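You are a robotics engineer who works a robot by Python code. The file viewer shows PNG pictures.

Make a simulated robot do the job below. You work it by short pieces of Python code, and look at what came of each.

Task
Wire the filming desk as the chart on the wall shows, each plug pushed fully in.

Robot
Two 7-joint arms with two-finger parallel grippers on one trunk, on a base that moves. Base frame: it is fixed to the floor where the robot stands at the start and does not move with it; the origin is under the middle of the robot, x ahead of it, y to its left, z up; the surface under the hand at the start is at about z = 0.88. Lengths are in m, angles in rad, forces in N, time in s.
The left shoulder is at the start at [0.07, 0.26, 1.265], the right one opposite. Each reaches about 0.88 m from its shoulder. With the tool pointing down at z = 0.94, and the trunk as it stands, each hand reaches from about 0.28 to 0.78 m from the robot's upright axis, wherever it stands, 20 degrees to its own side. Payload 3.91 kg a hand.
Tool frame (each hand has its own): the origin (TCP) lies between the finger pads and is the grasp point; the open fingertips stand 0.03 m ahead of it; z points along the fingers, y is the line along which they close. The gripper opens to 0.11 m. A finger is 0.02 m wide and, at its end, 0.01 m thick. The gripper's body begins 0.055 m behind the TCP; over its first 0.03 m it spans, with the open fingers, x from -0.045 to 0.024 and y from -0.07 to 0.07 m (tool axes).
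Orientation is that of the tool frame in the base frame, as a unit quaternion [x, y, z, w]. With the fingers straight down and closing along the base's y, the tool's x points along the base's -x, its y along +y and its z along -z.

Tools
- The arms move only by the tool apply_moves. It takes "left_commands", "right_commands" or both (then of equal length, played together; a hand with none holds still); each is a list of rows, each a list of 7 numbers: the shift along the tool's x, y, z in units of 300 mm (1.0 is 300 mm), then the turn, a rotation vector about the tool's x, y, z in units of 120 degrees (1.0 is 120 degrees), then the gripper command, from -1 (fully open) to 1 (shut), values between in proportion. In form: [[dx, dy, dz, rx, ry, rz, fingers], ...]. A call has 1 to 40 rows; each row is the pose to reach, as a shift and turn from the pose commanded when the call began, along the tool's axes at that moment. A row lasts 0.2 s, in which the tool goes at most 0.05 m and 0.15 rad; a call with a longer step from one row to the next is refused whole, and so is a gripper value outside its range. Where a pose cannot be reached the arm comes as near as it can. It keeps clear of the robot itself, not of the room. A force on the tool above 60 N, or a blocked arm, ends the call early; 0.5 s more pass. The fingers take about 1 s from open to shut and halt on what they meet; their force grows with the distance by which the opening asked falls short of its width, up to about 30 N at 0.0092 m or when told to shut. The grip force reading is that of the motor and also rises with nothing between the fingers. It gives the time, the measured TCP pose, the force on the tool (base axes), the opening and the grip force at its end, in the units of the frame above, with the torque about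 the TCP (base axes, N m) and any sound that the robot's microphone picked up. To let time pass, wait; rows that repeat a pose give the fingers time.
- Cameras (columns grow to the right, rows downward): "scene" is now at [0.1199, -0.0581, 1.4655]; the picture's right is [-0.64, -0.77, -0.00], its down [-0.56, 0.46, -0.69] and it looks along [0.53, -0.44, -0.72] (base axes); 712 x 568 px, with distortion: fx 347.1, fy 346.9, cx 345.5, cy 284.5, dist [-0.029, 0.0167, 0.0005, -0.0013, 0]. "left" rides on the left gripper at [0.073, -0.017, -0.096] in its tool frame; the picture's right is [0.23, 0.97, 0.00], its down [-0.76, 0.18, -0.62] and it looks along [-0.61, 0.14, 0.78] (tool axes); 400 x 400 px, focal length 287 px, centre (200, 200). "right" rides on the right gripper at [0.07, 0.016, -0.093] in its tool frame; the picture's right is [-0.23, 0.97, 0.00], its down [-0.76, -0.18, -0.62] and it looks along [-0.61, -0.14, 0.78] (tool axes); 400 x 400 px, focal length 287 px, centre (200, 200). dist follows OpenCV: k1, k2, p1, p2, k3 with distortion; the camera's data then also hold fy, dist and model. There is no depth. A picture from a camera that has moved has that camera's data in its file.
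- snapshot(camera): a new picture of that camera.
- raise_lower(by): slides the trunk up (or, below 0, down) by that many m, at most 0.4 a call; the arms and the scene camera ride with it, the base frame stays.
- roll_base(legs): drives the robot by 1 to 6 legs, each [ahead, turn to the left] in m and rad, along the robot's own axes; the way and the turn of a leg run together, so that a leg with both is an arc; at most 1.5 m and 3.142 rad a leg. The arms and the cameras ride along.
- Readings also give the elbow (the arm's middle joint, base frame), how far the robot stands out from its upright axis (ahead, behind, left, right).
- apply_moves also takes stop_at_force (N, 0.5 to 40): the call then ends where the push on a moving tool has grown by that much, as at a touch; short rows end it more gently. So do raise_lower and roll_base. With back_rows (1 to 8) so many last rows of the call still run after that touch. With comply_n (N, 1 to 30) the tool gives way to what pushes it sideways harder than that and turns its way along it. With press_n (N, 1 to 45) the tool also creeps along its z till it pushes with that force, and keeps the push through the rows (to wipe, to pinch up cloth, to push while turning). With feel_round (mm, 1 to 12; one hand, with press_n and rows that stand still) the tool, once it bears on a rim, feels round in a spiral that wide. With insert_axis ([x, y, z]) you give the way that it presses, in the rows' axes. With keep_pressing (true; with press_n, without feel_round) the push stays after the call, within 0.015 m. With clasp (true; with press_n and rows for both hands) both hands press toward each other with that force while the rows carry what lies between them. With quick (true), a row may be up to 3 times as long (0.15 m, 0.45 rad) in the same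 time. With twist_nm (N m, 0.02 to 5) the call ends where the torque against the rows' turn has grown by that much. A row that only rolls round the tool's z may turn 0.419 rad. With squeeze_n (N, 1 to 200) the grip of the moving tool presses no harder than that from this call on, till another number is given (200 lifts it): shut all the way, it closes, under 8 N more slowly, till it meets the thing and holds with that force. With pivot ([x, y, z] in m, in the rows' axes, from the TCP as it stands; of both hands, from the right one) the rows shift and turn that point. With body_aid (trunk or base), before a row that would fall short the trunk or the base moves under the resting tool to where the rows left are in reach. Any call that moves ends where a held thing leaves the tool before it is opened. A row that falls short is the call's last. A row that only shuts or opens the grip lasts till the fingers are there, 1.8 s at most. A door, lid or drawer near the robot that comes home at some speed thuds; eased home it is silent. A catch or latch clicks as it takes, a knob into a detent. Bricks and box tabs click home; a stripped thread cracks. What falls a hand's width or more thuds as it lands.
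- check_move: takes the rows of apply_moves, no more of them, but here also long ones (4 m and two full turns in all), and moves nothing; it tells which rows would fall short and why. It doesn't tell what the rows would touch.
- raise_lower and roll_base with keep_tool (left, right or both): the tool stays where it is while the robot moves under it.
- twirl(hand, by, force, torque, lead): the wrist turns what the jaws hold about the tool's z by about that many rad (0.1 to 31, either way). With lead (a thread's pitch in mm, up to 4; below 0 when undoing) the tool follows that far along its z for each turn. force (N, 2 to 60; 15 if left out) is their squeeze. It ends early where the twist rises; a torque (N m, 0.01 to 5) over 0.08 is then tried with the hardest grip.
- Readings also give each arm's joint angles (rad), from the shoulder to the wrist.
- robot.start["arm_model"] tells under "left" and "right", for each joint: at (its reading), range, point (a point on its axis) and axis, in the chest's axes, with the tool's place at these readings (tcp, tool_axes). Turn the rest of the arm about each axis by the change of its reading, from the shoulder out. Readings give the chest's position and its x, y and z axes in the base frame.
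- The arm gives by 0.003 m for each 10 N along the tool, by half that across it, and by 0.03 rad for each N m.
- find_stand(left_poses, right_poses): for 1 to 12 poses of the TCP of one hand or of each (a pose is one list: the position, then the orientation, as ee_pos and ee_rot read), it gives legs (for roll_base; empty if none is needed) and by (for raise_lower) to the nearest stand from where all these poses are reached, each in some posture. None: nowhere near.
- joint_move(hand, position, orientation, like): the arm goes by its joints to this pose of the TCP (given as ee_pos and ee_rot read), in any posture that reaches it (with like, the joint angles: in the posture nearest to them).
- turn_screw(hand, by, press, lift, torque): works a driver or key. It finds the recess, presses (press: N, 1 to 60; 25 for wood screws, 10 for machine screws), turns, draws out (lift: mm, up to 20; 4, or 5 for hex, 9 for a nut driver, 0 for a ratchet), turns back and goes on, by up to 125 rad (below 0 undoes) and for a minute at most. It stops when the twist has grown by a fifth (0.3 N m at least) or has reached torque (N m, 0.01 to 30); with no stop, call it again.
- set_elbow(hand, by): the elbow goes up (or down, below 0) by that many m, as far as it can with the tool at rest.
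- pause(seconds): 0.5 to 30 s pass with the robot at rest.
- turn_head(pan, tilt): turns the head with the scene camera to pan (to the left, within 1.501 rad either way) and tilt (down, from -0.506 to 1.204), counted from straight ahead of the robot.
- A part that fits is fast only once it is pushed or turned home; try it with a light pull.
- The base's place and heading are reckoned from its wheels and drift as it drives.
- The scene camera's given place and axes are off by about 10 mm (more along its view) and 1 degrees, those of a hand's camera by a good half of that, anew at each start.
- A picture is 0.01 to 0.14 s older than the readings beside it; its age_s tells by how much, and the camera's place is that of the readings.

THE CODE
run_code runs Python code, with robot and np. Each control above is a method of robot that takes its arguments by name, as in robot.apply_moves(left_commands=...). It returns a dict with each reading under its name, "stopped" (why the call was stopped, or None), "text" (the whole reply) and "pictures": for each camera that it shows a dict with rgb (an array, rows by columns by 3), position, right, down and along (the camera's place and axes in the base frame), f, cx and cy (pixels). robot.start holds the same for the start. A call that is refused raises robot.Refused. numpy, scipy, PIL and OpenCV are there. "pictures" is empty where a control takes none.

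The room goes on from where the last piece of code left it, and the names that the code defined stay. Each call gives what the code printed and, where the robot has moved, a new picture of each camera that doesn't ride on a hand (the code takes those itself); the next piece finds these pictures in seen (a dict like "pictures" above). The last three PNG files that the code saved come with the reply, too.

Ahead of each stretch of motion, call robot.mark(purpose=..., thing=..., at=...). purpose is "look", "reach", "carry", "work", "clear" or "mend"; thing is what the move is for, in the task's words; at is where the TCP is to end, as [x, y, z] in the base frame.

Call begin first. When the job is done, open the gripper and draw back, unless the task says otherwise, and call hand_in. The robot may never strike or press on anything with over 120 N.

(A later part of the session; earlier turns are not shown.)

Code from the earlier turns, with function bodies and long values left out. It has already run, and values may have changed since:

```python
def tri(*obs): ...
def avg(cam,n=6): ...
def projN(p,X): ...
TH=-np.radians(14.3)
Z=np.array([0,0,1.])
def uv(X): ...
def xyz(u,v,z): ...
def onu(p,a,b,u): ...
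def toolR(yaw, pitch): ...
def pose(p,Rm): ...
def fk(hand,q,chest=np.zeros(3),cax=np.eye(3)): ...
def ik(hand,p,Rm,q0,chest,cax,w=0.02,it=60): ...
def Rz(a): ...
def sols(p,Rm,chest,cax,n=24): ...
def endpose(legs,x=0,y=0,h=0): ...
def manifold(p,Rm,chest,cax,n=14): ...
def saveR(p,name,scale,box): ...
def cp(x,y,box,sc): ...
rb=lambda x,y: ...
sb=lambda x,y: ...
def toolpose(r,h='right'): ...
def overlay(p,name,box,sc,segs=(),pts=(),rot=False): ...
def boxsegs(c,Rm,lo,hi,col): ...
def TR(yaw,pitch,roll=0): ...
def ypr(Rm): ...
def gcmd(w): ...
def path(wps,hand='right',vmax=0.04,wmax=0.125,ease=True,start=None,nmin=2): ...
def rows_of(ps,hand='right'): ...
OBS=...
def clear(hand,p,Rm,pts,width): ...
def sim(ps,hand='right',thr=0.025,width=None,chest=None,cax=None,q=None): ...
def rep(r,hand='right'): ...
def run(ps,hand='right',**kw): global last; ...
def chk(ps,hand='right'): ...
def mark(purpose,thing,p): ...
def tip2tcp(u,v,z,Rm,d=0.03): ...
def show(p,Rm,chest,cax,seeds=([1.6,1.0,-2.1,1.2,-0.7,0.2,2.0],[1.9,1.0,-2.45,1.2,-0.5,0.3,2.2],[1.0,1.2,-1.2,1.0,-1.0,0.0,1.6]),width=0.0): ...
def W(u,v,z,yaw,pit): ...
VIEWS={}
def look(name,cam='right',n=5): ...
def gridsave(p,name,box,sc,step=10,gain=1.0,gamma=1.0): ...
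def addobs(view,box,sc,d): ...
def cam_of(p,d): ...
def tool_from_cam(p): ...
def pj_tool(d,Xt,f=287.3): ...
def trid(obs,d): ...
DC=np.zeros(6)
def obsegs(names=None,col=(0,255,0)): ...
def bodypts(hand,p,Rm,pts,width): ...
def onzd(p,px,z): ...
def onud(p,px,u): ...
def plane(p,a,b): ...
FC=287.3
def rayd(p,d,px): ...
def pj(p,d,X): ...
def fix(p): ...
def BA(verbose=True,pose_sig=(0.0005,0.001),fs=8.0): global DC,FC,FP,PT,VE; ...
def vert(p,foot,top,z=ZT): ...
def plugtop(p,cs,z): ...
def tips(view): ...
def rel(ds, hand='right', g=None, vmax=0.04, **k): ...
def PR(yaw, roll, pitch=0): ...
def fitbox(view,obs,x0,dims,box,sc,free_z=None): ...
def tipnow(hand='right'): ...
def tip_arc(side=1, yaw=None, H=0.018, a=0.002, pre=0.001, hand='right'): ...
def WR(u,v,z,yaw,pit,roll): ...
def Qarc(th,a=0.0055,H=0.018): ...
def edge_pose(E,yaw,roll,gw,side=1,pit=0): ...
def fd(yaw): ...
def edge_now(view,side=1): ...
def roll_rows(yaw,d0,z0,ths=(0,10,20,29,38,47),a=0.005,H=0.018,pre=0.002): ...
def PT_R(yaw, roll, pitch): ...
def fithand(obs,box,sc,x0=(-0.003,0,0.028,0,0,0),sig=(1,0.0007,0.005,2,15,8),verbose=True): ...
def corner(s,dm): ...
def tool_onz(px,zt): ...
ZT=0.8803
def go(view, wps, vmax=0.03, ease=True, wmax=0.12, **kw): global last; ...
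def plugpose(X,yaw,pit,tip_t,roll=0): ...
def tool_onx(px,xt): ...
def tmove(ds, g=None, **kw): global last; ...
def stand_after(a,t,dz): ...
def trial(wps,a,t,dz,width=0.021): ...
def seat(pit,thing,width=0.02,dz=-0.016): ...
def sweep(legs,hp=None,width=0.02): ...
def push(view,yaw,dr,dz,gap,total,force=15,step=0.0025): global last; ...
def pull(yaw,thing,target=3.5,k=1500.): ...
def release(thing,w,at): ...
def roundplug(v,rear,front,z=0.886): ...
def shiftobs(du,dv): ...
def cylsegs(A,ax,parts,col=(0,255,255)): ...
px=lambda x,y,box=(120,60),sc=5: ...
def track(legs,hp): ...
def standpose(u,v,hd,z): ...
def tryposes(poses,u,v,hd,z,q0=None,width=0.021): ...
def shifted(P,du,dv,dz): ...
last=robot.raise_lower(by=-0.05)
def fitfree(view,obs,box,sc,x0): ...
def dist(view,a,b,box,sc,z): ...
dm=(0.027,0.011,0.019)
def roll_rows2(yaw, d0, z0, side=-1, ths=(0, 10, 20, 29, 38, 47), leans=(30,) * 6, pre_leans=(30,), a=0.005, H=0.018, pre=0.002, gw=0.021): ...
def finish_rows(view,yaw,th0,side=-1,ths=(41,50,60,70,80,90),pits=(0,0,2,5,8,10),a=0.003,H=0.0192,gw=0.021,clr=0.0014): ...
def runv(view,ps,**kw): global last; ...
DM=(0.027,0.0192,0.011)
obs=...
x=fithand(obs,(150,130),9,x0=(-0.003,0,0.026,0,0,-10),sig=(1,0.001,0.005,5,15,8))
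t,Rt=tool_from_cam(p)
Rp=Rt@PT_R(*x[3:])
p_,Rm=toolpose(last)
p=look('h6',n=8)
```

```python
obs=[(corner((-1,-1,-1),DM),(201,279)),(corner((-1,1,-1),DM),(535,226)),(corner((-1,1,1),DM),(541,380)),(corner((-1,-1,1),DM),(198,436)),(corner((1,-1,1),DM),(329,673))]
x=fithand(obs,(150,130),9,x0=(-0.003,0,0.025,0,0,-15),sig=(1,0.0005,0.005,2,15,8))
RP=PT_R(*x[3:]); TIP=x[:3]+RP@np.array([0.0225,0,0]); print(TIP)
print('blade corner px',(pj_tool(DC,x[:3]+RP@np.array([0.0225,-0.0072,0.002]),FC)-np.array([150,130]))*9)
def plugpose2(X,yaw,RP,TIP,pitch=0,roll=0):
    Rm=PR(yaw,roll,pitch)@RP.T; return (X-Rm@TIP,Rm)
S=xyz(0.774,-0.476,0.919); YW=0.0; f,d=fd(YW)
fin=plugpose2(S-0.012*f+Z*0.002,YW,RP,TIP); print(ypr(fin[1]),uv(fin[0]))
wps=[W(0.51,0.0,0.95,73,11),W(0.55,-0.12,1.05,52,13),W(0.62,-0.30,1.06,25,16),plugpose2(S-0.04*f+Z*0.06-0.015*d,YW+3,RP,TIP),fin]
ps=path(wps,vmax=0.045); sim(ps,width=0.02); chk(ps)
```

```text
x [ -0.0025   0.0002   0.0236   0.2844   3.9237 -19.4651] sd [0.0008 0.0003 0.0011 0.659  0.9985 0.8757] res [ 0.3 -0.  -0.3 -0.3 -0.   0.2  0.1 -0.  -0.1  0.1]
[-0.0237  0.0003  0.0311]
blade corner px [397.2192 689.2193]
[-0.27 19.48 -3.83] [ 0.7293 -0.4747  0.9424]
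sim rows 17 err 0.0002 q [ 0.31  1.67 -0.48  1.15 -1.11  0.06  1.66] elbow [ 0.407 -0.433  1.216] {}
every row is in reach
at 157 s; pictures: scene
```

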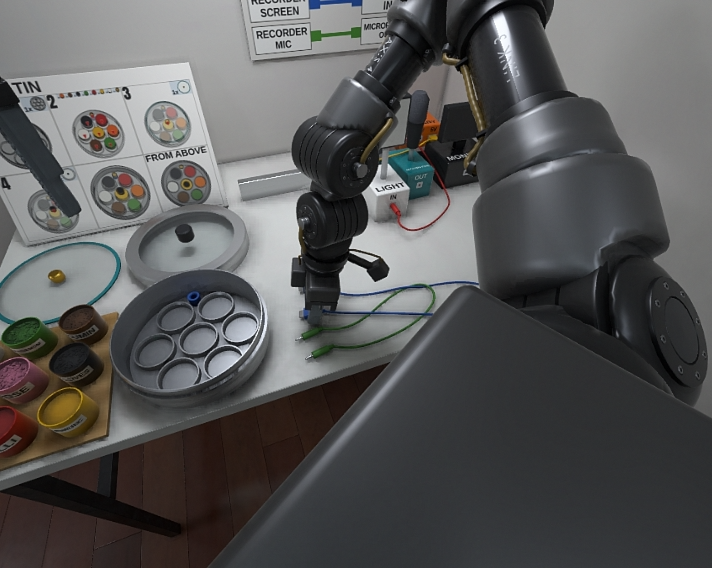

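```python
mark('carry','blue plug to MONITOR IN',ps[-1][0]); run(ps)
p=look('h7',n=8); t,Rt=tool_from_cam(p); print(uv(t+Rt@TIP)); gridsave(p,'a.png',(0,0,400,400),2.4,gamma=0.7); gridsave(p,'b.png',(150,130,250,240),9,gamma=0.6)
```

```text
t 161.5 stop: None | tcp [ 0.728  -0.4735  0.9415] ypr [-0.45 19.3  -3.81] F [-0.1 -0.8 -1.3] w 0.0194 gf 30.0 | q [ 0.28  1.68 -0.47  1.17 -1.1   0.07  1.68] elbow [ 0.408 -0.432  1.22 ] chest z 1.1879
    ["right joints allow a turn about the tool's z of: [1.396, -6.109]"]
[ 0.761  -0.4737  0.9202]
at 162 s; pictures: scene, a.png, b.png
```

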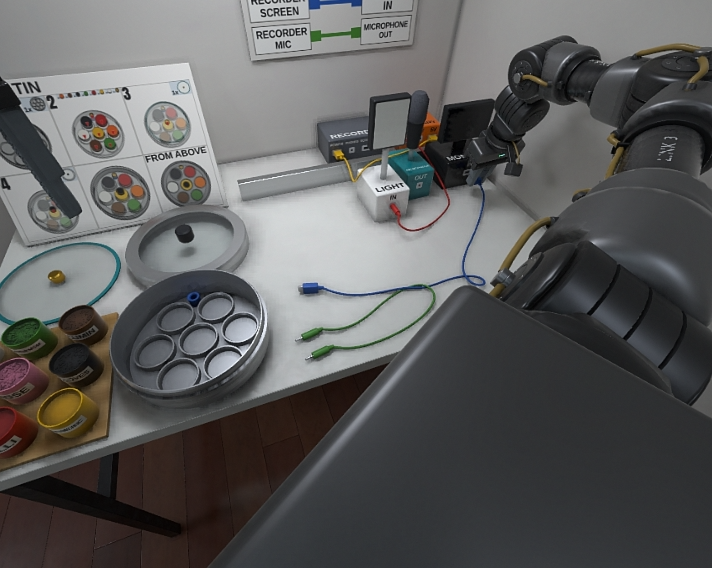

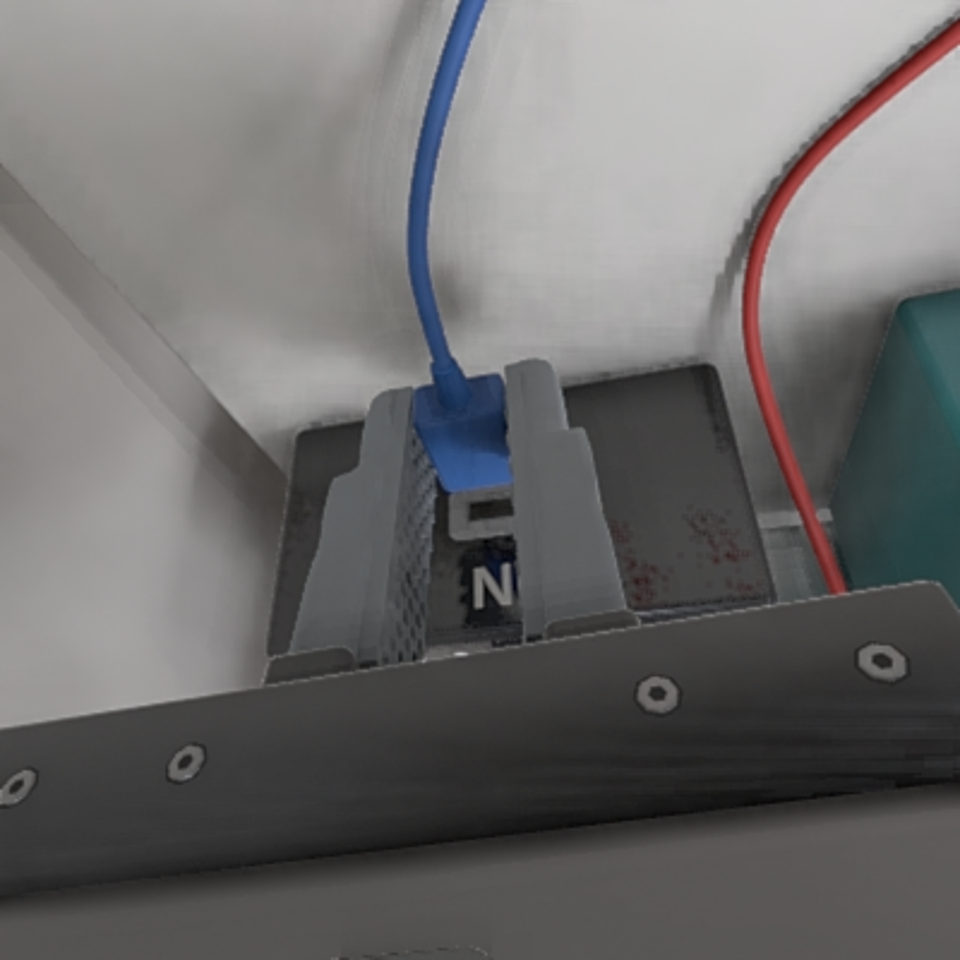

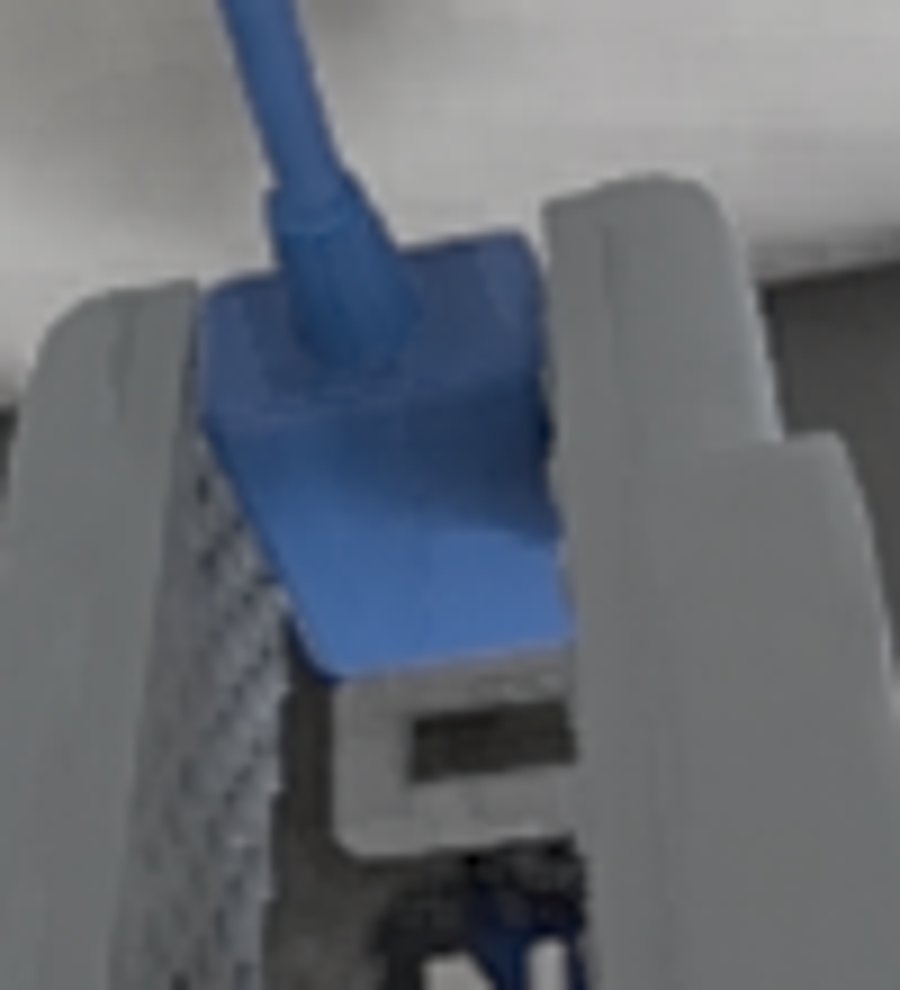

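```python
obs=[(corner((-1,-1,-1),DM),(200,286)),(corner((-1,1,-1),DM),(533,227)),(corner((-1,1,1),DM),(543,381)),(corner((-1,-1,1),DM),(198,440)),(corner((1,-1,1),DM),(332,682))]
x=fithand(obs,(150,130),9,x0=(-0.003,0,0.025,0,0,-15),sig=(1,0.0005,0.005,2,15,8))
RP=PT_R(*x[3:]); TIP=x[:3]+RP@np.array([0.0225,0,0]); print(TIP)
A_=uv(onzd(p,(297/2.4,431/2.4),ZT)); B_=uv(onzd(p,(714/2.4,363/2.4),ZT)); print(A_,B_,np.degrees(np.arctan2(A_[0]-B_[0],B_[1]-A_[1])))
for uu in (0.773,0.774,0.775):
    lo=uv(onud(p,px(411,718,(150,130),9),uu)); hi=uv(onud(p,px(409,785,(150,130),9),uu)); print(uu,lo,hi,'centre v,z',(lo[1]+hi[1])/2+0.0081,(lo[2]+hi[2])/2)
Rp=Rt@RP; print('tip',uv(t+Rt@TIP),'fwd',uv(Rp[:,0]),'left',uv(Rp[:,1]))
```

```text
x [ -0.0026   0.0002   0.0231   0.4837   3.1633 -18.7733] sd [0.0008 0.0003 0.0011 0.6561 1.0012 0.8794] res [ 0.3 -0.1 -0.2 -0.2 -0.1  0.1  0.2  0.1 -0.2  0.1]
[-0.0239  0.0004  0.0304]
[ 0.777  -0.5399  0.8803] [ 0.7767 -0.4115  0.8803] 0.11514477962434472
0.773 [ 0.773  -0.4829  0.9176] [ 0.773  -0.4831  0.923 ] centre v,z -0.4748761947334609 0.92027323060767
0.774 [ 0.774  -0.4831  0.917 ] [ 0.774  -0.4833  0.9224] centre v,z -0.4751119242274342 0.9197103424562217
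0.775 [ 0.775  -0.4833  0.9164] [ 0.775  -0.4836  0.9219] centre v,z -0.4753476537214075 0.9191474543047735
tip [ 0.7609 -0.4736  0.9209] fwd [1.     0.0023 0.0082] left [-0.0022  0.9999 -0.0156]
at 162 s; pictures: none, as the robot has not moved
```

```python
S=xyz(0.7753,-0.4754,0.919); f,d=fd(0.1)
mark('work','blue plug into MONITOR IN',t+(S-(t+Rt@TIP))+f*0.009)
push('h7',0.1,0.0018,-0.0016,0.0135,0.033,force=16)
p=look('h8'); t,Rt=tool_from_cam(p); e=S-(t+Rt@TIP); print('gap',e@f,'right',e@d,'up',e[2]); gridsave(p,'a.png',(110,120,310,280),4.5,gamma=0.6)
```

```text
t 164.2 stop: stopped in row 9 (right hand): the force on the tool changed by as much as was asked; the commanded pose now lies on the row's line, as far along as the tool got | tcp [ 0.7511 -0.4761  0.9404] ypr [-0.47 18.98 -3.96] F [-2.1 -1.9  2. ] w 0.0193 gf 30.1 | q [ 0.6   1.43 -0.25  0.84 -1.41 -0.33  1.32] elbow [ 0.441 -0.41   1.157] chest z 1.1877
    ["right joints allow a turn about the tool's z of: [1.745, -4.363]", 'heard: snap', "stopped in row 9 (right hand): the force on the tool changed by as much as was asked; the commanded pose now lies on the row's line, as far along as the tool got"]
gap -0.00683418717952479 right -0.0005171033075322639 up -0.0018756932580021868
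at 164 s; pictures: scene, a.png
```

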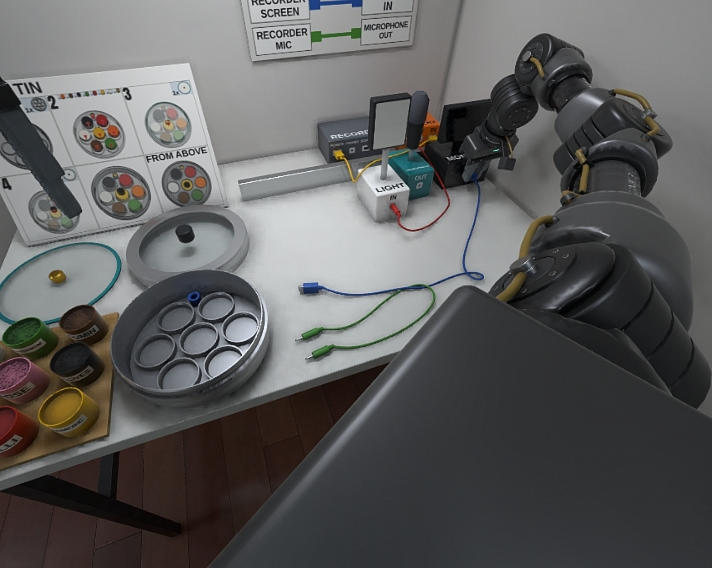

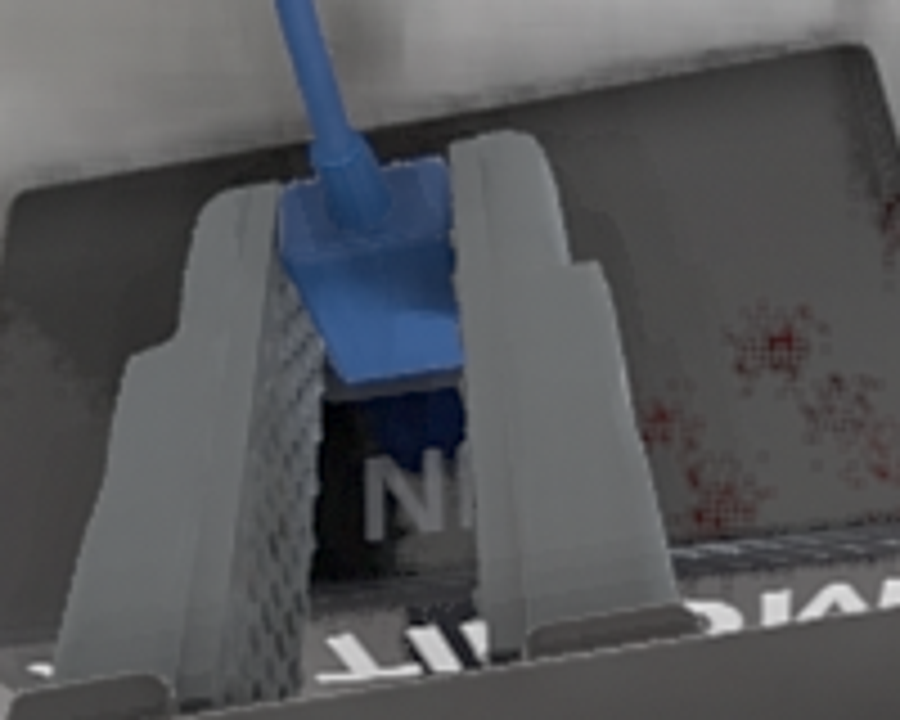

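```python
pull(0.1,'blue plug in MONITOR IN')
p=look('h9'); t,Rt=tool_from_cam(p); e=S-(t+Rt@TIP); print('gap',e@f,'right',e@d,'up',e[2]); gridsave(p,'a.png',(110,120,310,280),4.5,gamma=0.6)
s=avg('scene',6); VIEWS['sc3']=s; gridsave(s,'b.png',(285,240,505,380),4.5,gamma=0.9)
```

```text
t 165.2 stop: None | tcp [ 0.7506 -0.4764  0.9399] ypr [-0.23 19.75 -3.68] F [4.2 1.3 2.4] w 0.0193 gf 30.2 | q [ 0.52  1.47 -0.26  0.9  -1.36 -0.24  1.37] elbow [ 0.432 -0.414  1.161] chest z 1.1877
    ['left_mean force: [-0.11, -0.21, -0.21]', 'right_mean force: [3.62, -1.1, 2.74]', "right joints allow a turn about the tool's z of: [1.745, -4.363]"]
mean pull 3.8
gap -0.008091382956333987 right -0.000827671002833948 up 0.0004867240523940275
at 165 s; pictures: scene, a.png, b.png
```

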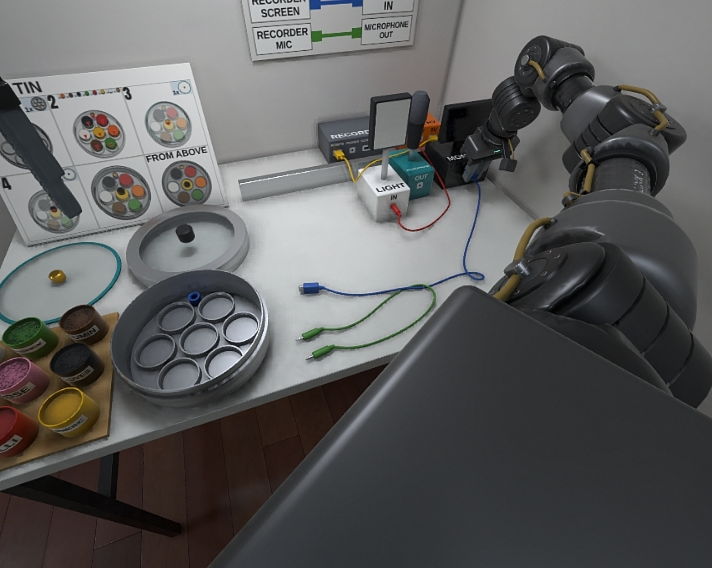

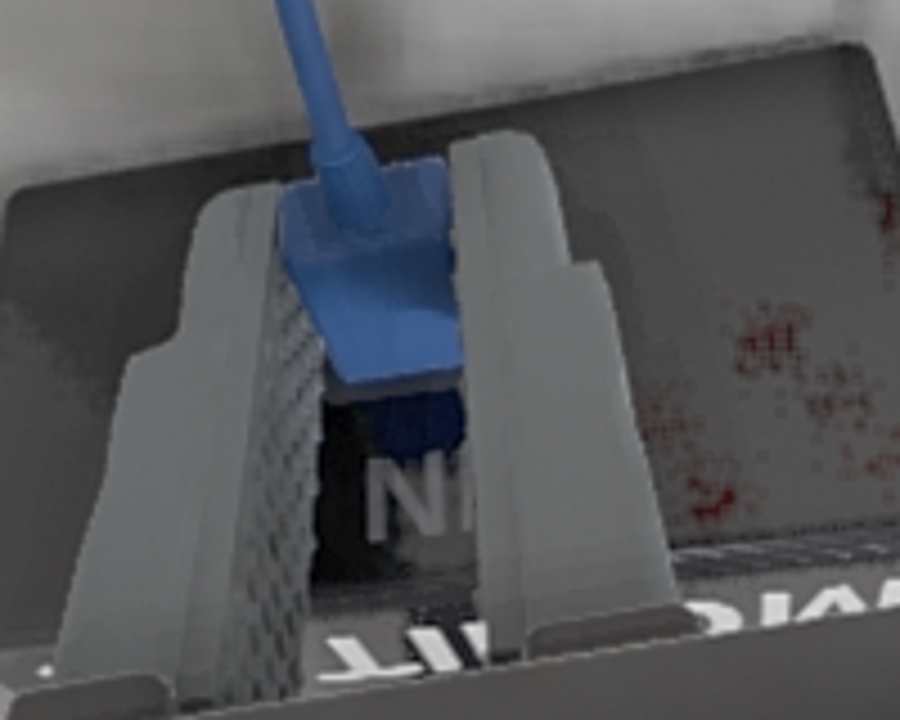

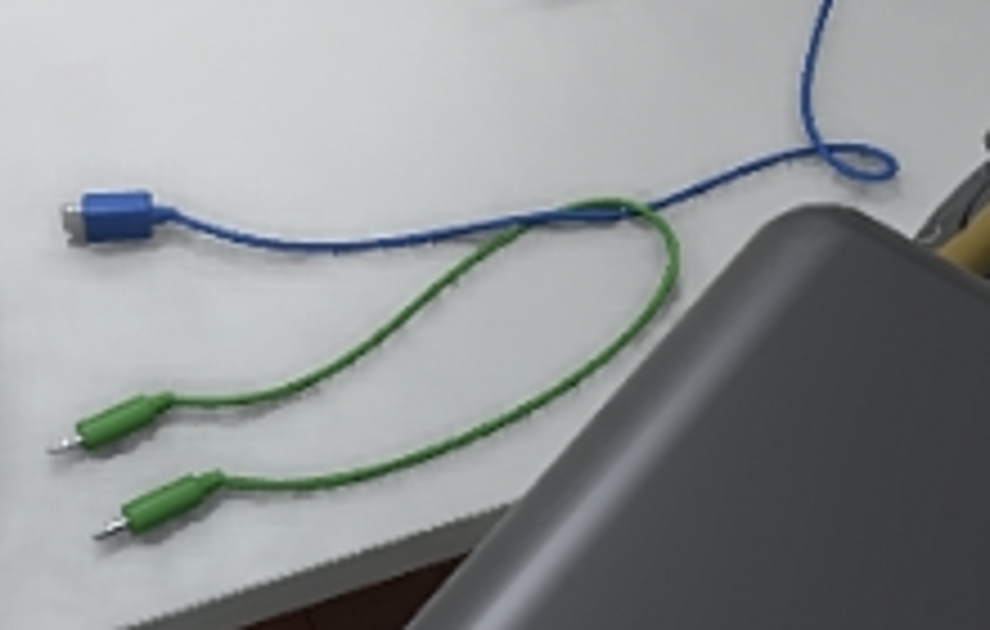

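```python
c=np.array(last['chest position']); A=np.array(last['chest axes']).T; h=np.arctan2(A[1,0],A[0,0]); print(uv(c),np.degrees(h-TH))
res=[]
for a in (0,-0.03,-0.06,-0.09):
  for t_ in (0,-0.1,-0.2):
    for dz in (0,0.04):
      for pit in (0,12):
        x_,y_,h2=endpose([(a,t_)],c[0],c[1],h); cu=uv(np.array([x_,y_,c[2]+dz])); hd=np.degrees(h2-TH)
        P=[W(0.5,-0.1,1.0,50,5),WR(0.43,0.0,0.93,99,pit,5),WR(0.42,0.012,0.878,99,pit,5),W(0.6,-0.2,1.0,40,pit),W(0.71,-0.37,0.93,0,pit),W(0.755,-0.333,0.91,2,pit)]
        o=tryposes(P,cu[0],cu[1],hd,cu[2]); res.append((max(x[0] for x in o),a,t_,dz,pit,np.round(cu,3),round(hd,1),[round(float(x[0]),3) for x in o],np.round(o[2][4],2),np.round(o[-1][4],2)))
res.sort(key=lambda r:r[0])
for r in res[:20]: print(*r[1:])
```

```text
[0.0194 0.0821 1.1877] 29.09226760582983
-0.06 0 0.04 12 [-0.033  0.053  1.228] 29.1 [0.0, 0.0, 0.0, 0.0, 0.0, 0.0] [-1.08  2.55  0.4   2.31 -0.42 -0.13  1.69] [-1.    2.11  0.18  1.19 -0.62  0.43  2.31]
-0.09 0 0.04 12 [-0.059  0.038  1.228] 29.1 [0.0, 0.0, 0.0, 0.0, 0.0, 0.0] [-1.09  2.55  0.45  2.22 -0.45 -0.04  1.68] [-1.12  2.17  0.25  1.05 -0.61  0.51  2.33]
-0.09 0 0 12 [-0.059  0.038  1.188] 29.1 [0.0, 0.0, 0.0, 0.0, 0.0, 0.0] [-0.96  2.55  0.44  2.26 -0.47  0.03  1.72] [-1.    2.19  0.19  1.08 -0.66  0.54  2.31]
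-0.06 -0.1 0 12 [-0.034  0.056  1.188] 23.4 [0.0, 0.0, 0.0, 0.0, 0.0, 0.0] [-1.07  2.55  0.65  2.28 -0.62  0.02  1.73] [-1.09  2.23  0.41  1.08 -0.79  0.48  2.22]
-0.03 -0.1 0 12 [-0.007  0.069  1.188] 23.4 [0.0, 0.0, 0.0, 0.0, 0.0, 0.0] [-1.05  2.55  0.61  2.38 -0.6  -0.06  1.77] [-0.98  2.16  0.34  1.22 -0.79  0.41  2.23]
-0.03 0 0.04 12 [-0.007  0.068  1.228] 29.1 [0.0, 0.0, 0.0, 0.0, 0.0, 0.0] [-1.07  2.54  0.37  2.41 -0.4  -0.22  1.71] [-0.88  2.05  0.1   1.3  -0.64  0.36  2.29]
-0.09 -0.1 0 12 [-0.061  0.042  1.188] 23.4 [0.0, 0.0, 0.0, 0.0, 0.0, 0.0] [-1.1   2.55  0.71  2.17 -0.67  0.09  1.68] [-1.13  2.36  0.21  0.98 -0.55  0.64  2.41]
-0.06 0 0 0 [-0.033  0.053  1.188] 29.1 [0.0, 0.0, 0.0, 0.0, 0.0, 0.0] [-1.12  2.55  0.79  2.33 -0.92  0.03  1.92] [-1.13  2.27  0.16  0.87 -0.78  0.85  2.2 ]
-0.06 0 0 12 [-0.033  0.053  1.188] 29.1 [0.0, 0.0, 0.0, 0.0, 0.0, 0.0] [-0.94  2.55  0.39  2.36 -0.44 -0.05  1.74] [-0.88  2.13  0.12  1.21 -0.68  0.47  2.3 ]
-0.03 0 0 0 [-0.007  0.068  1.188] 29.1 [0.0, 0.0, 0.0, 0.0, 0.0, 0.0] [-1.11  2.55  0.78  2.43 -0.91 -0.03  1.99] [-1.1   2.14  0.42  0.91 -1.09  0.64  1.98]
-0.03 0 0 12 [-0.007  0.068  1.188] 29.1 [0.0, 0.0, 0.0, 0.0, 0.0, 0.0] [-0.93  2.55  0.35  2.46 -0.42 -0.14  1.76] [-0.75  2.08  0.03  1.32 -0.7   0.4   2.28]
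0 -0.1 0 12 [0.019 0.082 1.188] 23.4 [0.0, 0.001, 0.0, 0.0, 0.0, 0.0] [-1.04  2.55  0.59  2.47 -0.58 -0.15  1.81] [-0.87  2.09  0.29  1.34 -0.82  0.34  2.22]
-0.09 0 0 0 [-0.059  0.038  1.188] 29.1 [0.0, 0.0, 0.002, 0.0, 0.0, 0.006] [-1.13  2.55  0.81  2.22 -0.94  0.1   1.84] [-1.13  2.39 -0.24  0.9  -0.12  0.98  2.73]
0 -0.1 0.04 12 [0.019 0.082 1.228] 23.4 [0.0, 0.0, 0.008, 0.0, 0.0, 0.0] [-1.13  2.55  0.53  2.42 -0.52 -0.22  1.72] [-0.98  2.1   0.28  1.32 -0.7   0.32  2.26]
-0.03 -0.1 0.04 12 [-0.007  0.069  1.228] 23.4 [0.0, 0.0, 0.009, 0.0, 0.0, 0.0] [-1.13  2.55  0.56  2.33 -0.54 -0.13  1.69] [-1.08  2.17  0.34  1.21 -0.68  0.39  2.28]
0 -0.2 0 12 [0.019 0.082 1.188] 17.6 [0.0, 0.0, 0.009, 0.0, 0.0, 0.0] [-1.13  2.55  0.8   2.4  -0.72 -0.06  1.77] [-1.07  2.21  0.54  1.23 -0.88  0.35  2.19]
-0.06 -0.1 0.04 12 [-0.034  0.056  1.228] 23.4 [0.0, 0.0, 0.012, 0.0, 0.0, 0.0] [-1.13  2.55  0.59  2.24 -0.55 -0.05  1.66] [-1.13  2.29  0.2   1.11 -0.5   0.52  2.42]
-0.03 -0.2 0 12 [-0.008  0.07   1.188] 17.6 [0.0, 0.0, 0.012, 0.0, 0.0, 0.0] [-1.13  2.55  0.81  2.3  -0.72  0.02  1.71] [-1.13  2.3   0.5   1.1  -0.81  0.46  2.22]
0 0 0.04 12 [0.019 0.082 1.228] 29.1 [0.005, 0.013, 0.0, 0.0, 0.0, 0.0] [-1.08  2.55  0.32  2.49 -0.37 -0.33  1.71] [-0.73  2.02 -0.05  1.4  -0.62  0.32  2.29]
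0 0 0 0 [0.019 0.082 1.188] 29.1 [0.004, 0.016, 0.01, 0.0, 0.0, 0.0] [-1.12  2.55  0.77  2.49 -0.91 -0.07  2.04] [-0.96  2.06  0.35  1.07 -1.09  0.55  2.  ]
at 165 s; pictures: none, as the robot has not moved
```

```python
a=-0.045; bk=uv(A[:,0]*a); print(bk)
wps=[WR(0.742,-0.476,0.95,0,19,-3)+(gcmd(0.028),),W(0.67,-0.36,1.02,18,16),W(0.55,-0.13,1.02,62,13),WR(0.425-bk[0],0.005-bk[1],0.945,98.7,11,3)+(gcmd(0.022),)]
ps=path(wps,vmax=0.045); q=sim(ps,width=0.028); chk(ps)
c2=c+A[:,0]*a; st=(ps[-1][0]+A[:,0]*a,ps[-1][1])
ps2=path([W(0.4245,0.012,0.882,98.7,11)],start=st); q=sim(ps2,width=0.022,chest=c2,cax=A,q=q)
ps3=path([W(0.43,0.0,0.95,95,11),W(0.55,-0.17,1.04,50,11),W(0.69,-0.36,0.96,5,11),W(0.745,-0.333,0.915,2,11)],start=ps2[-1][:2]); q=sim(ps3,width=0.012,chest=c2,cax=A,q=q)
E=xyz(0.558,-0.007,0.90)
ps4=path([W(0.72,-0.33,0.97,2,11),W(0.62,-0.17,1.02,40,5),WR(0.565,-0.02,0.95,74,0,30),edge_pose(E,74,30,0.021,side=-1),edge_pose(xyz(0.543,0.0,0.895),74,30,0.021,side=-1),W(0.545,0.0,0.882,74,-3)],start=ps3[-1][:2]); q=sim(ps4,width=0.021,chest=c2,cax=A,q=q)
```

```text
[-0.0393 -0.0219  0.    ]
sim rows 17 err 0.0003 q [-0.79  2.39  0.61  2.48 -0.73  0.07  1.86] elbow [ 0.522 -0.216  1.372] {'fing-tin': (0.024, 16)}
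every row is in reach
sim rows 2 err 0.0000 q [-1.01  2.44  0.6   2.46 -0.69 -0.2   1.83] elbow [ 0.514 -0.203  1.325] {'fing-table': (0.001, 1)}
sim rows 18 err 0.0056 q [-0.76  2.15 -0.06  1.32 -0.59  0.47  2.37] elbow [ 0.466 -0.33   1.316] {'wrist-lightpanel': (0.015, 17), 'flange-lightpanel': (0.018, 17), 'body-lightpanel': (0.002, 17), 'fing-micbase': (0.015, 17)}
sim rows 21 err 0.0001 q [-1.03  2.55  0.6   2.02 -0.87  0.17  2.04] elbow [ 0.518 -0.164  1.331] {'wrist-lightpanel': (0.024, 0), 'flange-lightpanel': (0.021, 0), 'body-lightpanel': (0.001, 0), 'body-tin': (0.022, 20), 'fing-micbase': (0.023, 0), 'fing-table': (-0.001, 16)}
at 165 s; pictures: scene
```

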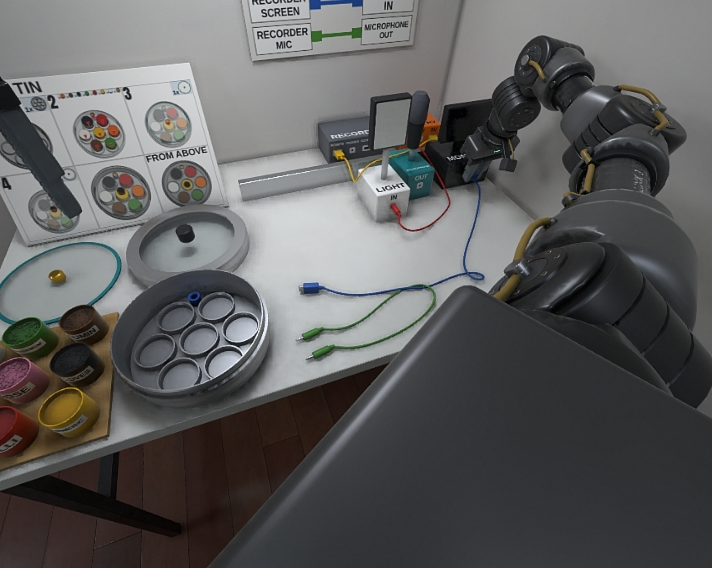

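```python
p=VIEWS['h1']
for n,q_ in [('topfront R',(418,484)),('topfront L',(645,503)),('topback L',(636,554))]: print(n,uv(onzd(p,(q_[0]/2.4,q_[1]/2.4),1.127)))
for uu in (0.745,0.755): print([np.round(uv(onud(p,(q_[0]/2.4,q_[1]/2.4),uu)),3) for q_ in [(427,349),(607,363),(418,484),(645,503)]])
for pit,roll in [(11,0),(11,15),(11,22),(15,22)]:
    ps3=path([W(0.43,0.0,0.95,95,pit),W(0.55,-0.17,1.04,50,pit),WR(0.69,-0.35,0.96,5,pit,roll),WR(0.745,-0.333,0.915,2,pit,roll)],start=ps2[-1][:2]); sim(ps3,width=0.012,chest=c2,cax=A,q=np.array([-1.01,2.44,0.6,2.46,-0.69,-0.2,1.83]),thr=0.04)
```

```text
topfront R [ 0.7509 -0.274   1.127 ]
topfront L [ 0.7511 -0.2021  1.127 ]
topback L [ 0.7735 -0.199   1.127 ]
[array([ 0.745, -0.275,  1.051]), array([ 0.745, -0.203,  1.048]), array([ 0.745, -0.274,  1.134]), array([ 0.745, -0.205,  1.134])]
[array([ 0.755, -0.275,  1.032]), array([ 0.755, -0.197,  1.029]), array([ 0.755, -0.274,  1.122]), array([ 0.755, -0.2  ,  1.122])]
sim rows 18 err 0.0056 q [-0.76  2.15 -0.06  1.32 -0.59  0.47  2.37] elbow [ 0.466 -0.329  1.317] {'wrist-lightpanel': (0.015, 17), 'flange-lightpanel': (0.018, 17), 'body-lightpanel': (0.002, 17), 'body-lightbase': (0.039, 17), 'body-tin': (0.039, 0), 'fing-lightpanel': (0.031, 17), 'fing-lightbase': (0.031, 17), 'fing-micbase': (0.015, 17), 'fing-table': (0.024, 0)}
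sim rows 18 err 0.0056 q [-0.74  2.02 -0.03  1.19 -0.5   0.7   2.31] elbow [ 0.451 -0.365  1.288] {'body-lightpanel': (0.026, 17), 'body-tin': (0.039, 0), 'fing-lightbase': (0.036, 17), 'fing-micbase': (0.015, 17), 'fing-table': (0.025, 0)}
sim rows 18 err 0.0055 q [-0.77  1.97  0.    1.12 -0.44  0.82  2.31] elbow [ 0.446 -0.376  1.272] {'body-lightpanel': (0.038, 17), 'body-micbase': (0.038, 17), 'body-monbase': (0.037, 17), 'fing-lightbase': (0.037, 17), 'fing-micbase': (0.015, 17), 'fing-table': (0.025, 0)}
sim rows 18 err 0.0083 q [-0.65  1.94 -0.09  1.21 -0.38  0.71  2.35] elbow [ 0.433 -0.39   1.277] {'body-lightpanel': (0.039, 17), 'fing-lightbase': (0.037, 17), 'fing-micbase': (0.015, 17), 'fing-table': (0.025, 0)}
at 165 s; pictures: none, as the robot has not moved
```

```python
OBS['lightpanel']=((0.748,-0.277,1.03),(0.78,-0.197,1.127)); OBS['lightbase']=((0.704,-0.279,0.88),(0.822,-0.2,0.955)); OBS['micbase']=((0.759,-0.37,0.88),(0.875,-0.295,0.955)); OBS['monbase']=((0.775,-0.541,0.88),(0.89,-0.411,0.955))
release('blue plug in MONITOR IN',0.028,wps[0][0])
wps=[WR(0.745,-0.476,0.95,0,19,-3)+(gcmd(0.028),),W(0.67,-0.36,1.02,18,16),W(0.55,-0.13,1.02,62,13),WR(0.426-bk[0],0.0-bk[1],0.935,98.7,11,3)+(gcmd(0.022),)]
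ps=path(wps,vmax=0.045); q=sim(ps,width=0.028)
mark('reach','green plug for MICROPHONE OUT',ps[-1][0]+A[:,0]*a); run(ps)
last=robot.roll_base(legs=[[a,0]]); rep(last)
p=look('i0'); print(tips('i0')); gridsave(p,'a.png',(0,0,400,400),2.4,gamma=0.8); gridsave(p,'b.png',(130,70,280,220),6,gamma=0.8)
```

```text
t 166.3 stop: None | tcp [ 0.7496 -0.4771  0.9409] ypr [-0.42 19.5  -3.55] F [-0.9  0.5 -0.3] w 0.0281 gf 0.0 | q [ 0.58  1.45 -0.27  0.86 -1.39 -0.28  1.34] elbow [ 0.435 -0.414  1.159] chest z 1.1877
    ["right joints allow a turn about the tool's z of: [1.745, -4.363]"]
sim rows 17 err 0.0003 q [-0.82  2.38  0.6   2.47 -0.73  0.04  1.83] elbow [ 0.525 -0.219  1.364] {'fing-monbase': (0.015, 0)}
t 172.5 stop: None | tcp [0.4702 0.0151 0.9642] ypr [98.82 10.98  3.22] F [-0.9 -0.5  1.1] w 0.022 gf 0.0 | q [-0.78  2.42  0.51  2.46 -0.65  0.04  1.81] elbow [ 0.519 -0.207  1.377] chest z 1.1885
    ["right joints allow a turn about the tool's z of: [1.222, -4.712]"]
t 174.1 stop: None | tcp [ 0.4311 -0.0062  0.9633] ypr [98.48 10.82  3.08] F [0.4 0.2 0.5] w 0.022 gf 0.1 | q [-0.78  2.42  0.51  2.46 -0.65  0.04  1.81] elbow [ 0.479 -0.228  1.377] chest z 1.1884
[0.4292 0.001  0.933 ]
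at 174 s; pictures: scene, a.png, b.png
```

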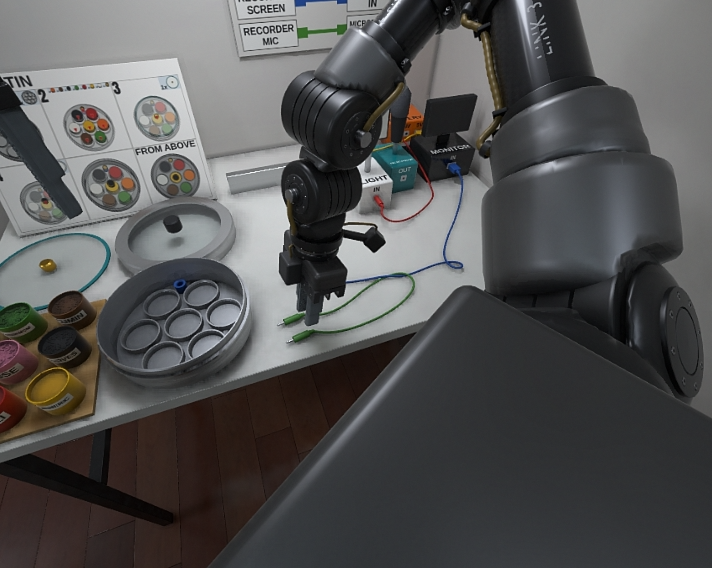

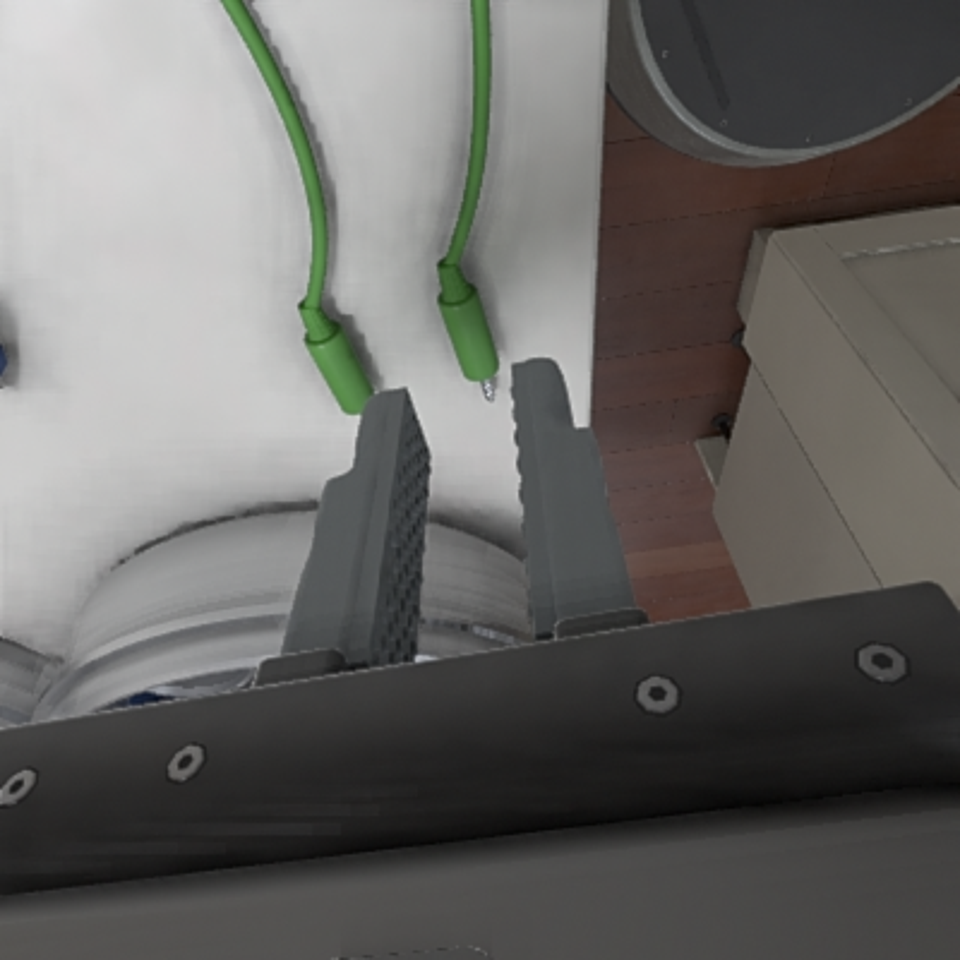

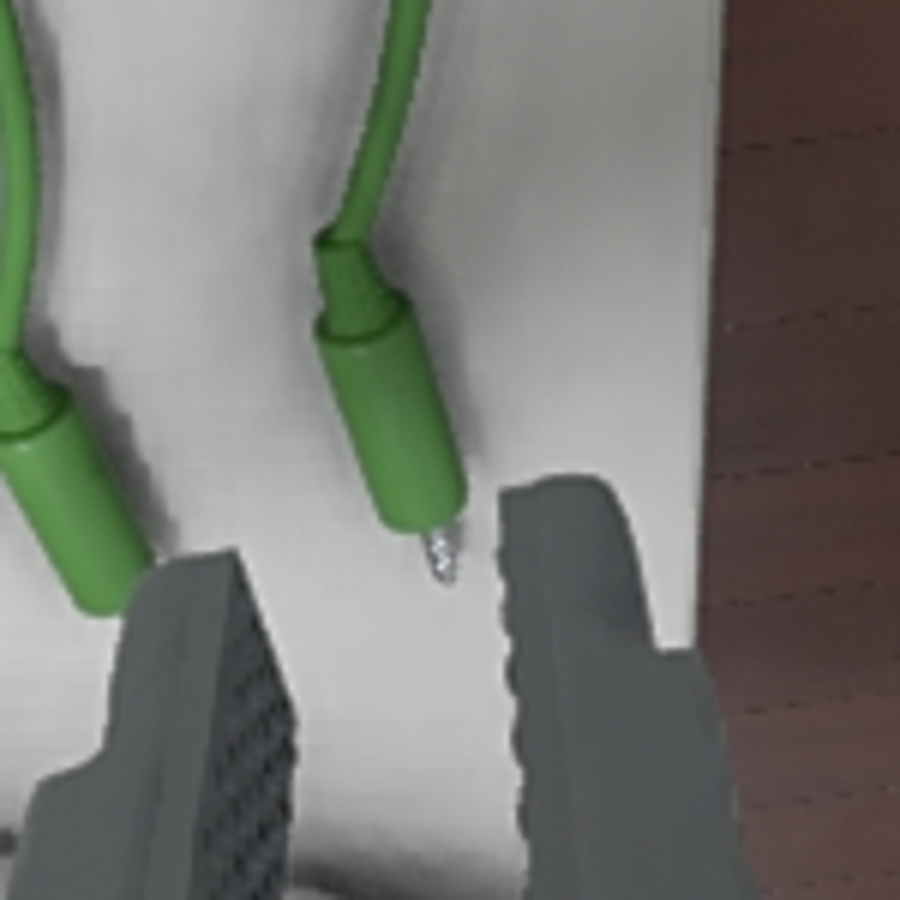

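```python
bx=(130,70)
a_,b_,yw=roundplug(p,px(364,312,bx,6),px(424,503,bx,6),0.8863)
tp=uv(onzd(p,px(445,580,bx,6),0.8863)); print('tip',tp,np.linalg.norm(tp-b_)); print('diam',dist('i0',(316,328),(412,300),bx,6,0.8863))
f,d=fd(yw); G=xyz(*b_)-0.016*f; g=uv(G); print(g)
wps=[WR(g[0],g[1]-0.002,0.902,yw,11,1),W(g[0],g[1],0.8828,yw,11)]
ps=path(wps,vmax=0.02); sim(ps,width=0.022); chk(ps)
```

```text
rear [0.4277 0.0006 0.8863] front [0.4234 0.0285 0.8863] len 0.0282 yaw 98.9
tip [0.4218 0.0415 0.8863] 0.013123743738074393
diam 0.010988080860592078
[0.4259 0.0127 0.8863]
sim rows 4 err 0.0001 q [-0.98  2.49  0.52  2.46 -0.61 -0.2   1.81] elbow [ 0.511 -0.191  1.339] {'fing-table': (0.002, 3)}
every row is in reach
at 174 s; pictures: scene
```

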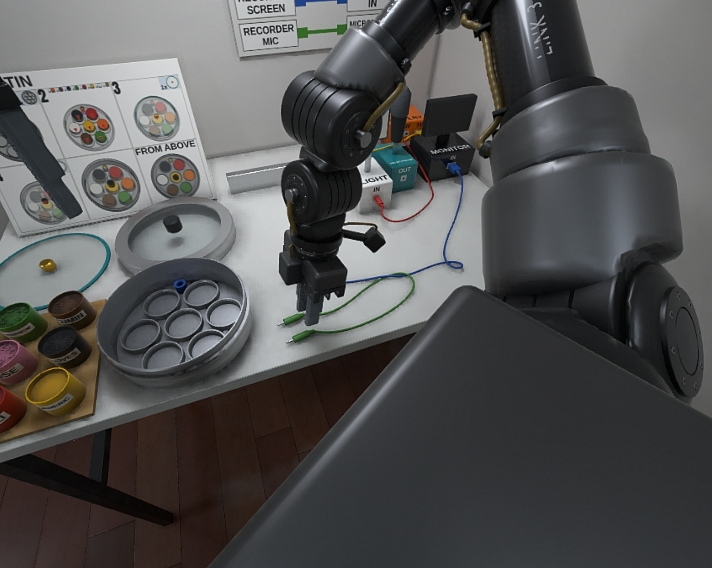

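```python
mark('reach','green plug for MICROPHONE OUT',ps[-1][0]); go('i0',wps,vmax=0.02)
p=look('i1',n=6); print(tips('i1')); gridsave(p,'a.png',(130,110,260,240),7,gamma=0.7)
```

```text
t 175.5 stop: None | tcp [0.4246 0.0048 0.9118] ypr [98.78 11.29  0.14] F [ 0.1 -0.4  0.2] w 0.022 gf 0.0 | q [-0.98  2.48  0.51  2.46 -0.6  -0.2   1.8 ] elbow [ 0.51  -0.194  1.341] chest z 1.1891
    ["right joints allow a turn about the tool's z of: [1.222, -4.712]"]
[0.4244 0.0102 0.8824]
at 175 s; pictures: scene, a.png
```

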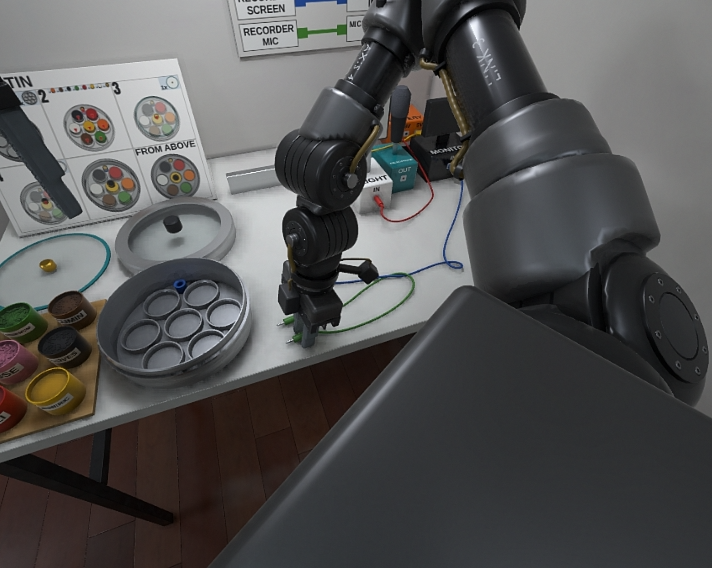

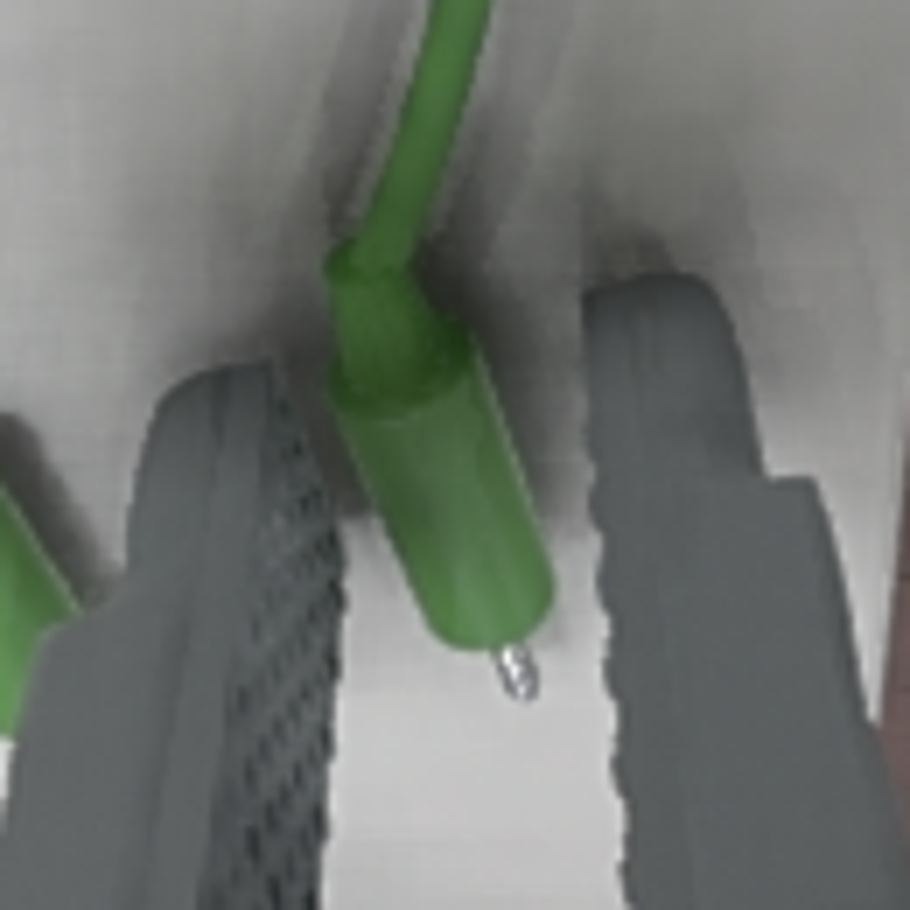

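```python
bx=(130,110)
a_,b_,yw=roundplug(p,px(401,366,bx,7),px(489,603,bx,7),0.886); tp=uv(onzd(p,px(524,694,bx,7),0.886)); print('tip',tp,np.linalg.norm(tp-b_),np.linalg.norm(tp-a_))
f,d=fd(yw); G=xyz(*b_)-0.016*f; G[2]=0.8824; t,Rt=tool_from_cam(p); dd=G-(t+0.03*Rt[:,2]); print(uv(dd),dd@d,dd@f)
s=Rt.T@dd; mark('reach','green plug for MICROPHONE OUT',t+dd)
tmove([(*s,gcmd(0.019)),(*s,1.0),(*s,1.0),(*s,1.0)],squeeze_n=200)
p=look('i2',n=6); print(tips('i2')); gridsave(p,'a.png',(130,110,260,240),7,gamma=0.6)
```

```text
rear [ 0.4279 -0.0003  0.886 ] front [0.4236 0.0273 0.886 ] len 0.0279 yaw 98.9
tip [0.4215 0.0401 0.886 ] 0.012998813955350649 0.040930336819263315
[0.0017 0.0013 0.    ] 0.0018453391983309115 0.0010357442032083617
t 176.5 stop: None | tcp [0.4276 0.0064 0.9122] ypr [98.78 11.29  0.14] F [-0.8 -0.6  0.6] w 0.0107 gf 29.9 | q [-0.97  2.48  0.51  2.45 -0.6  -0.19  1.8 ] elbow [ 0.511 -0.194  1.342] chest z 1.1891
    ['left_mean force: [-0.36, -0.33, -0.36]', 'right_mean force: [-0.2, 0.01, 0.1]', "right joints allow a turn about the tool's z of: [1.222, -4.712]"]
[0.4244 0.012  0.8829]
at 177 s; pictures: scene, a.png
```

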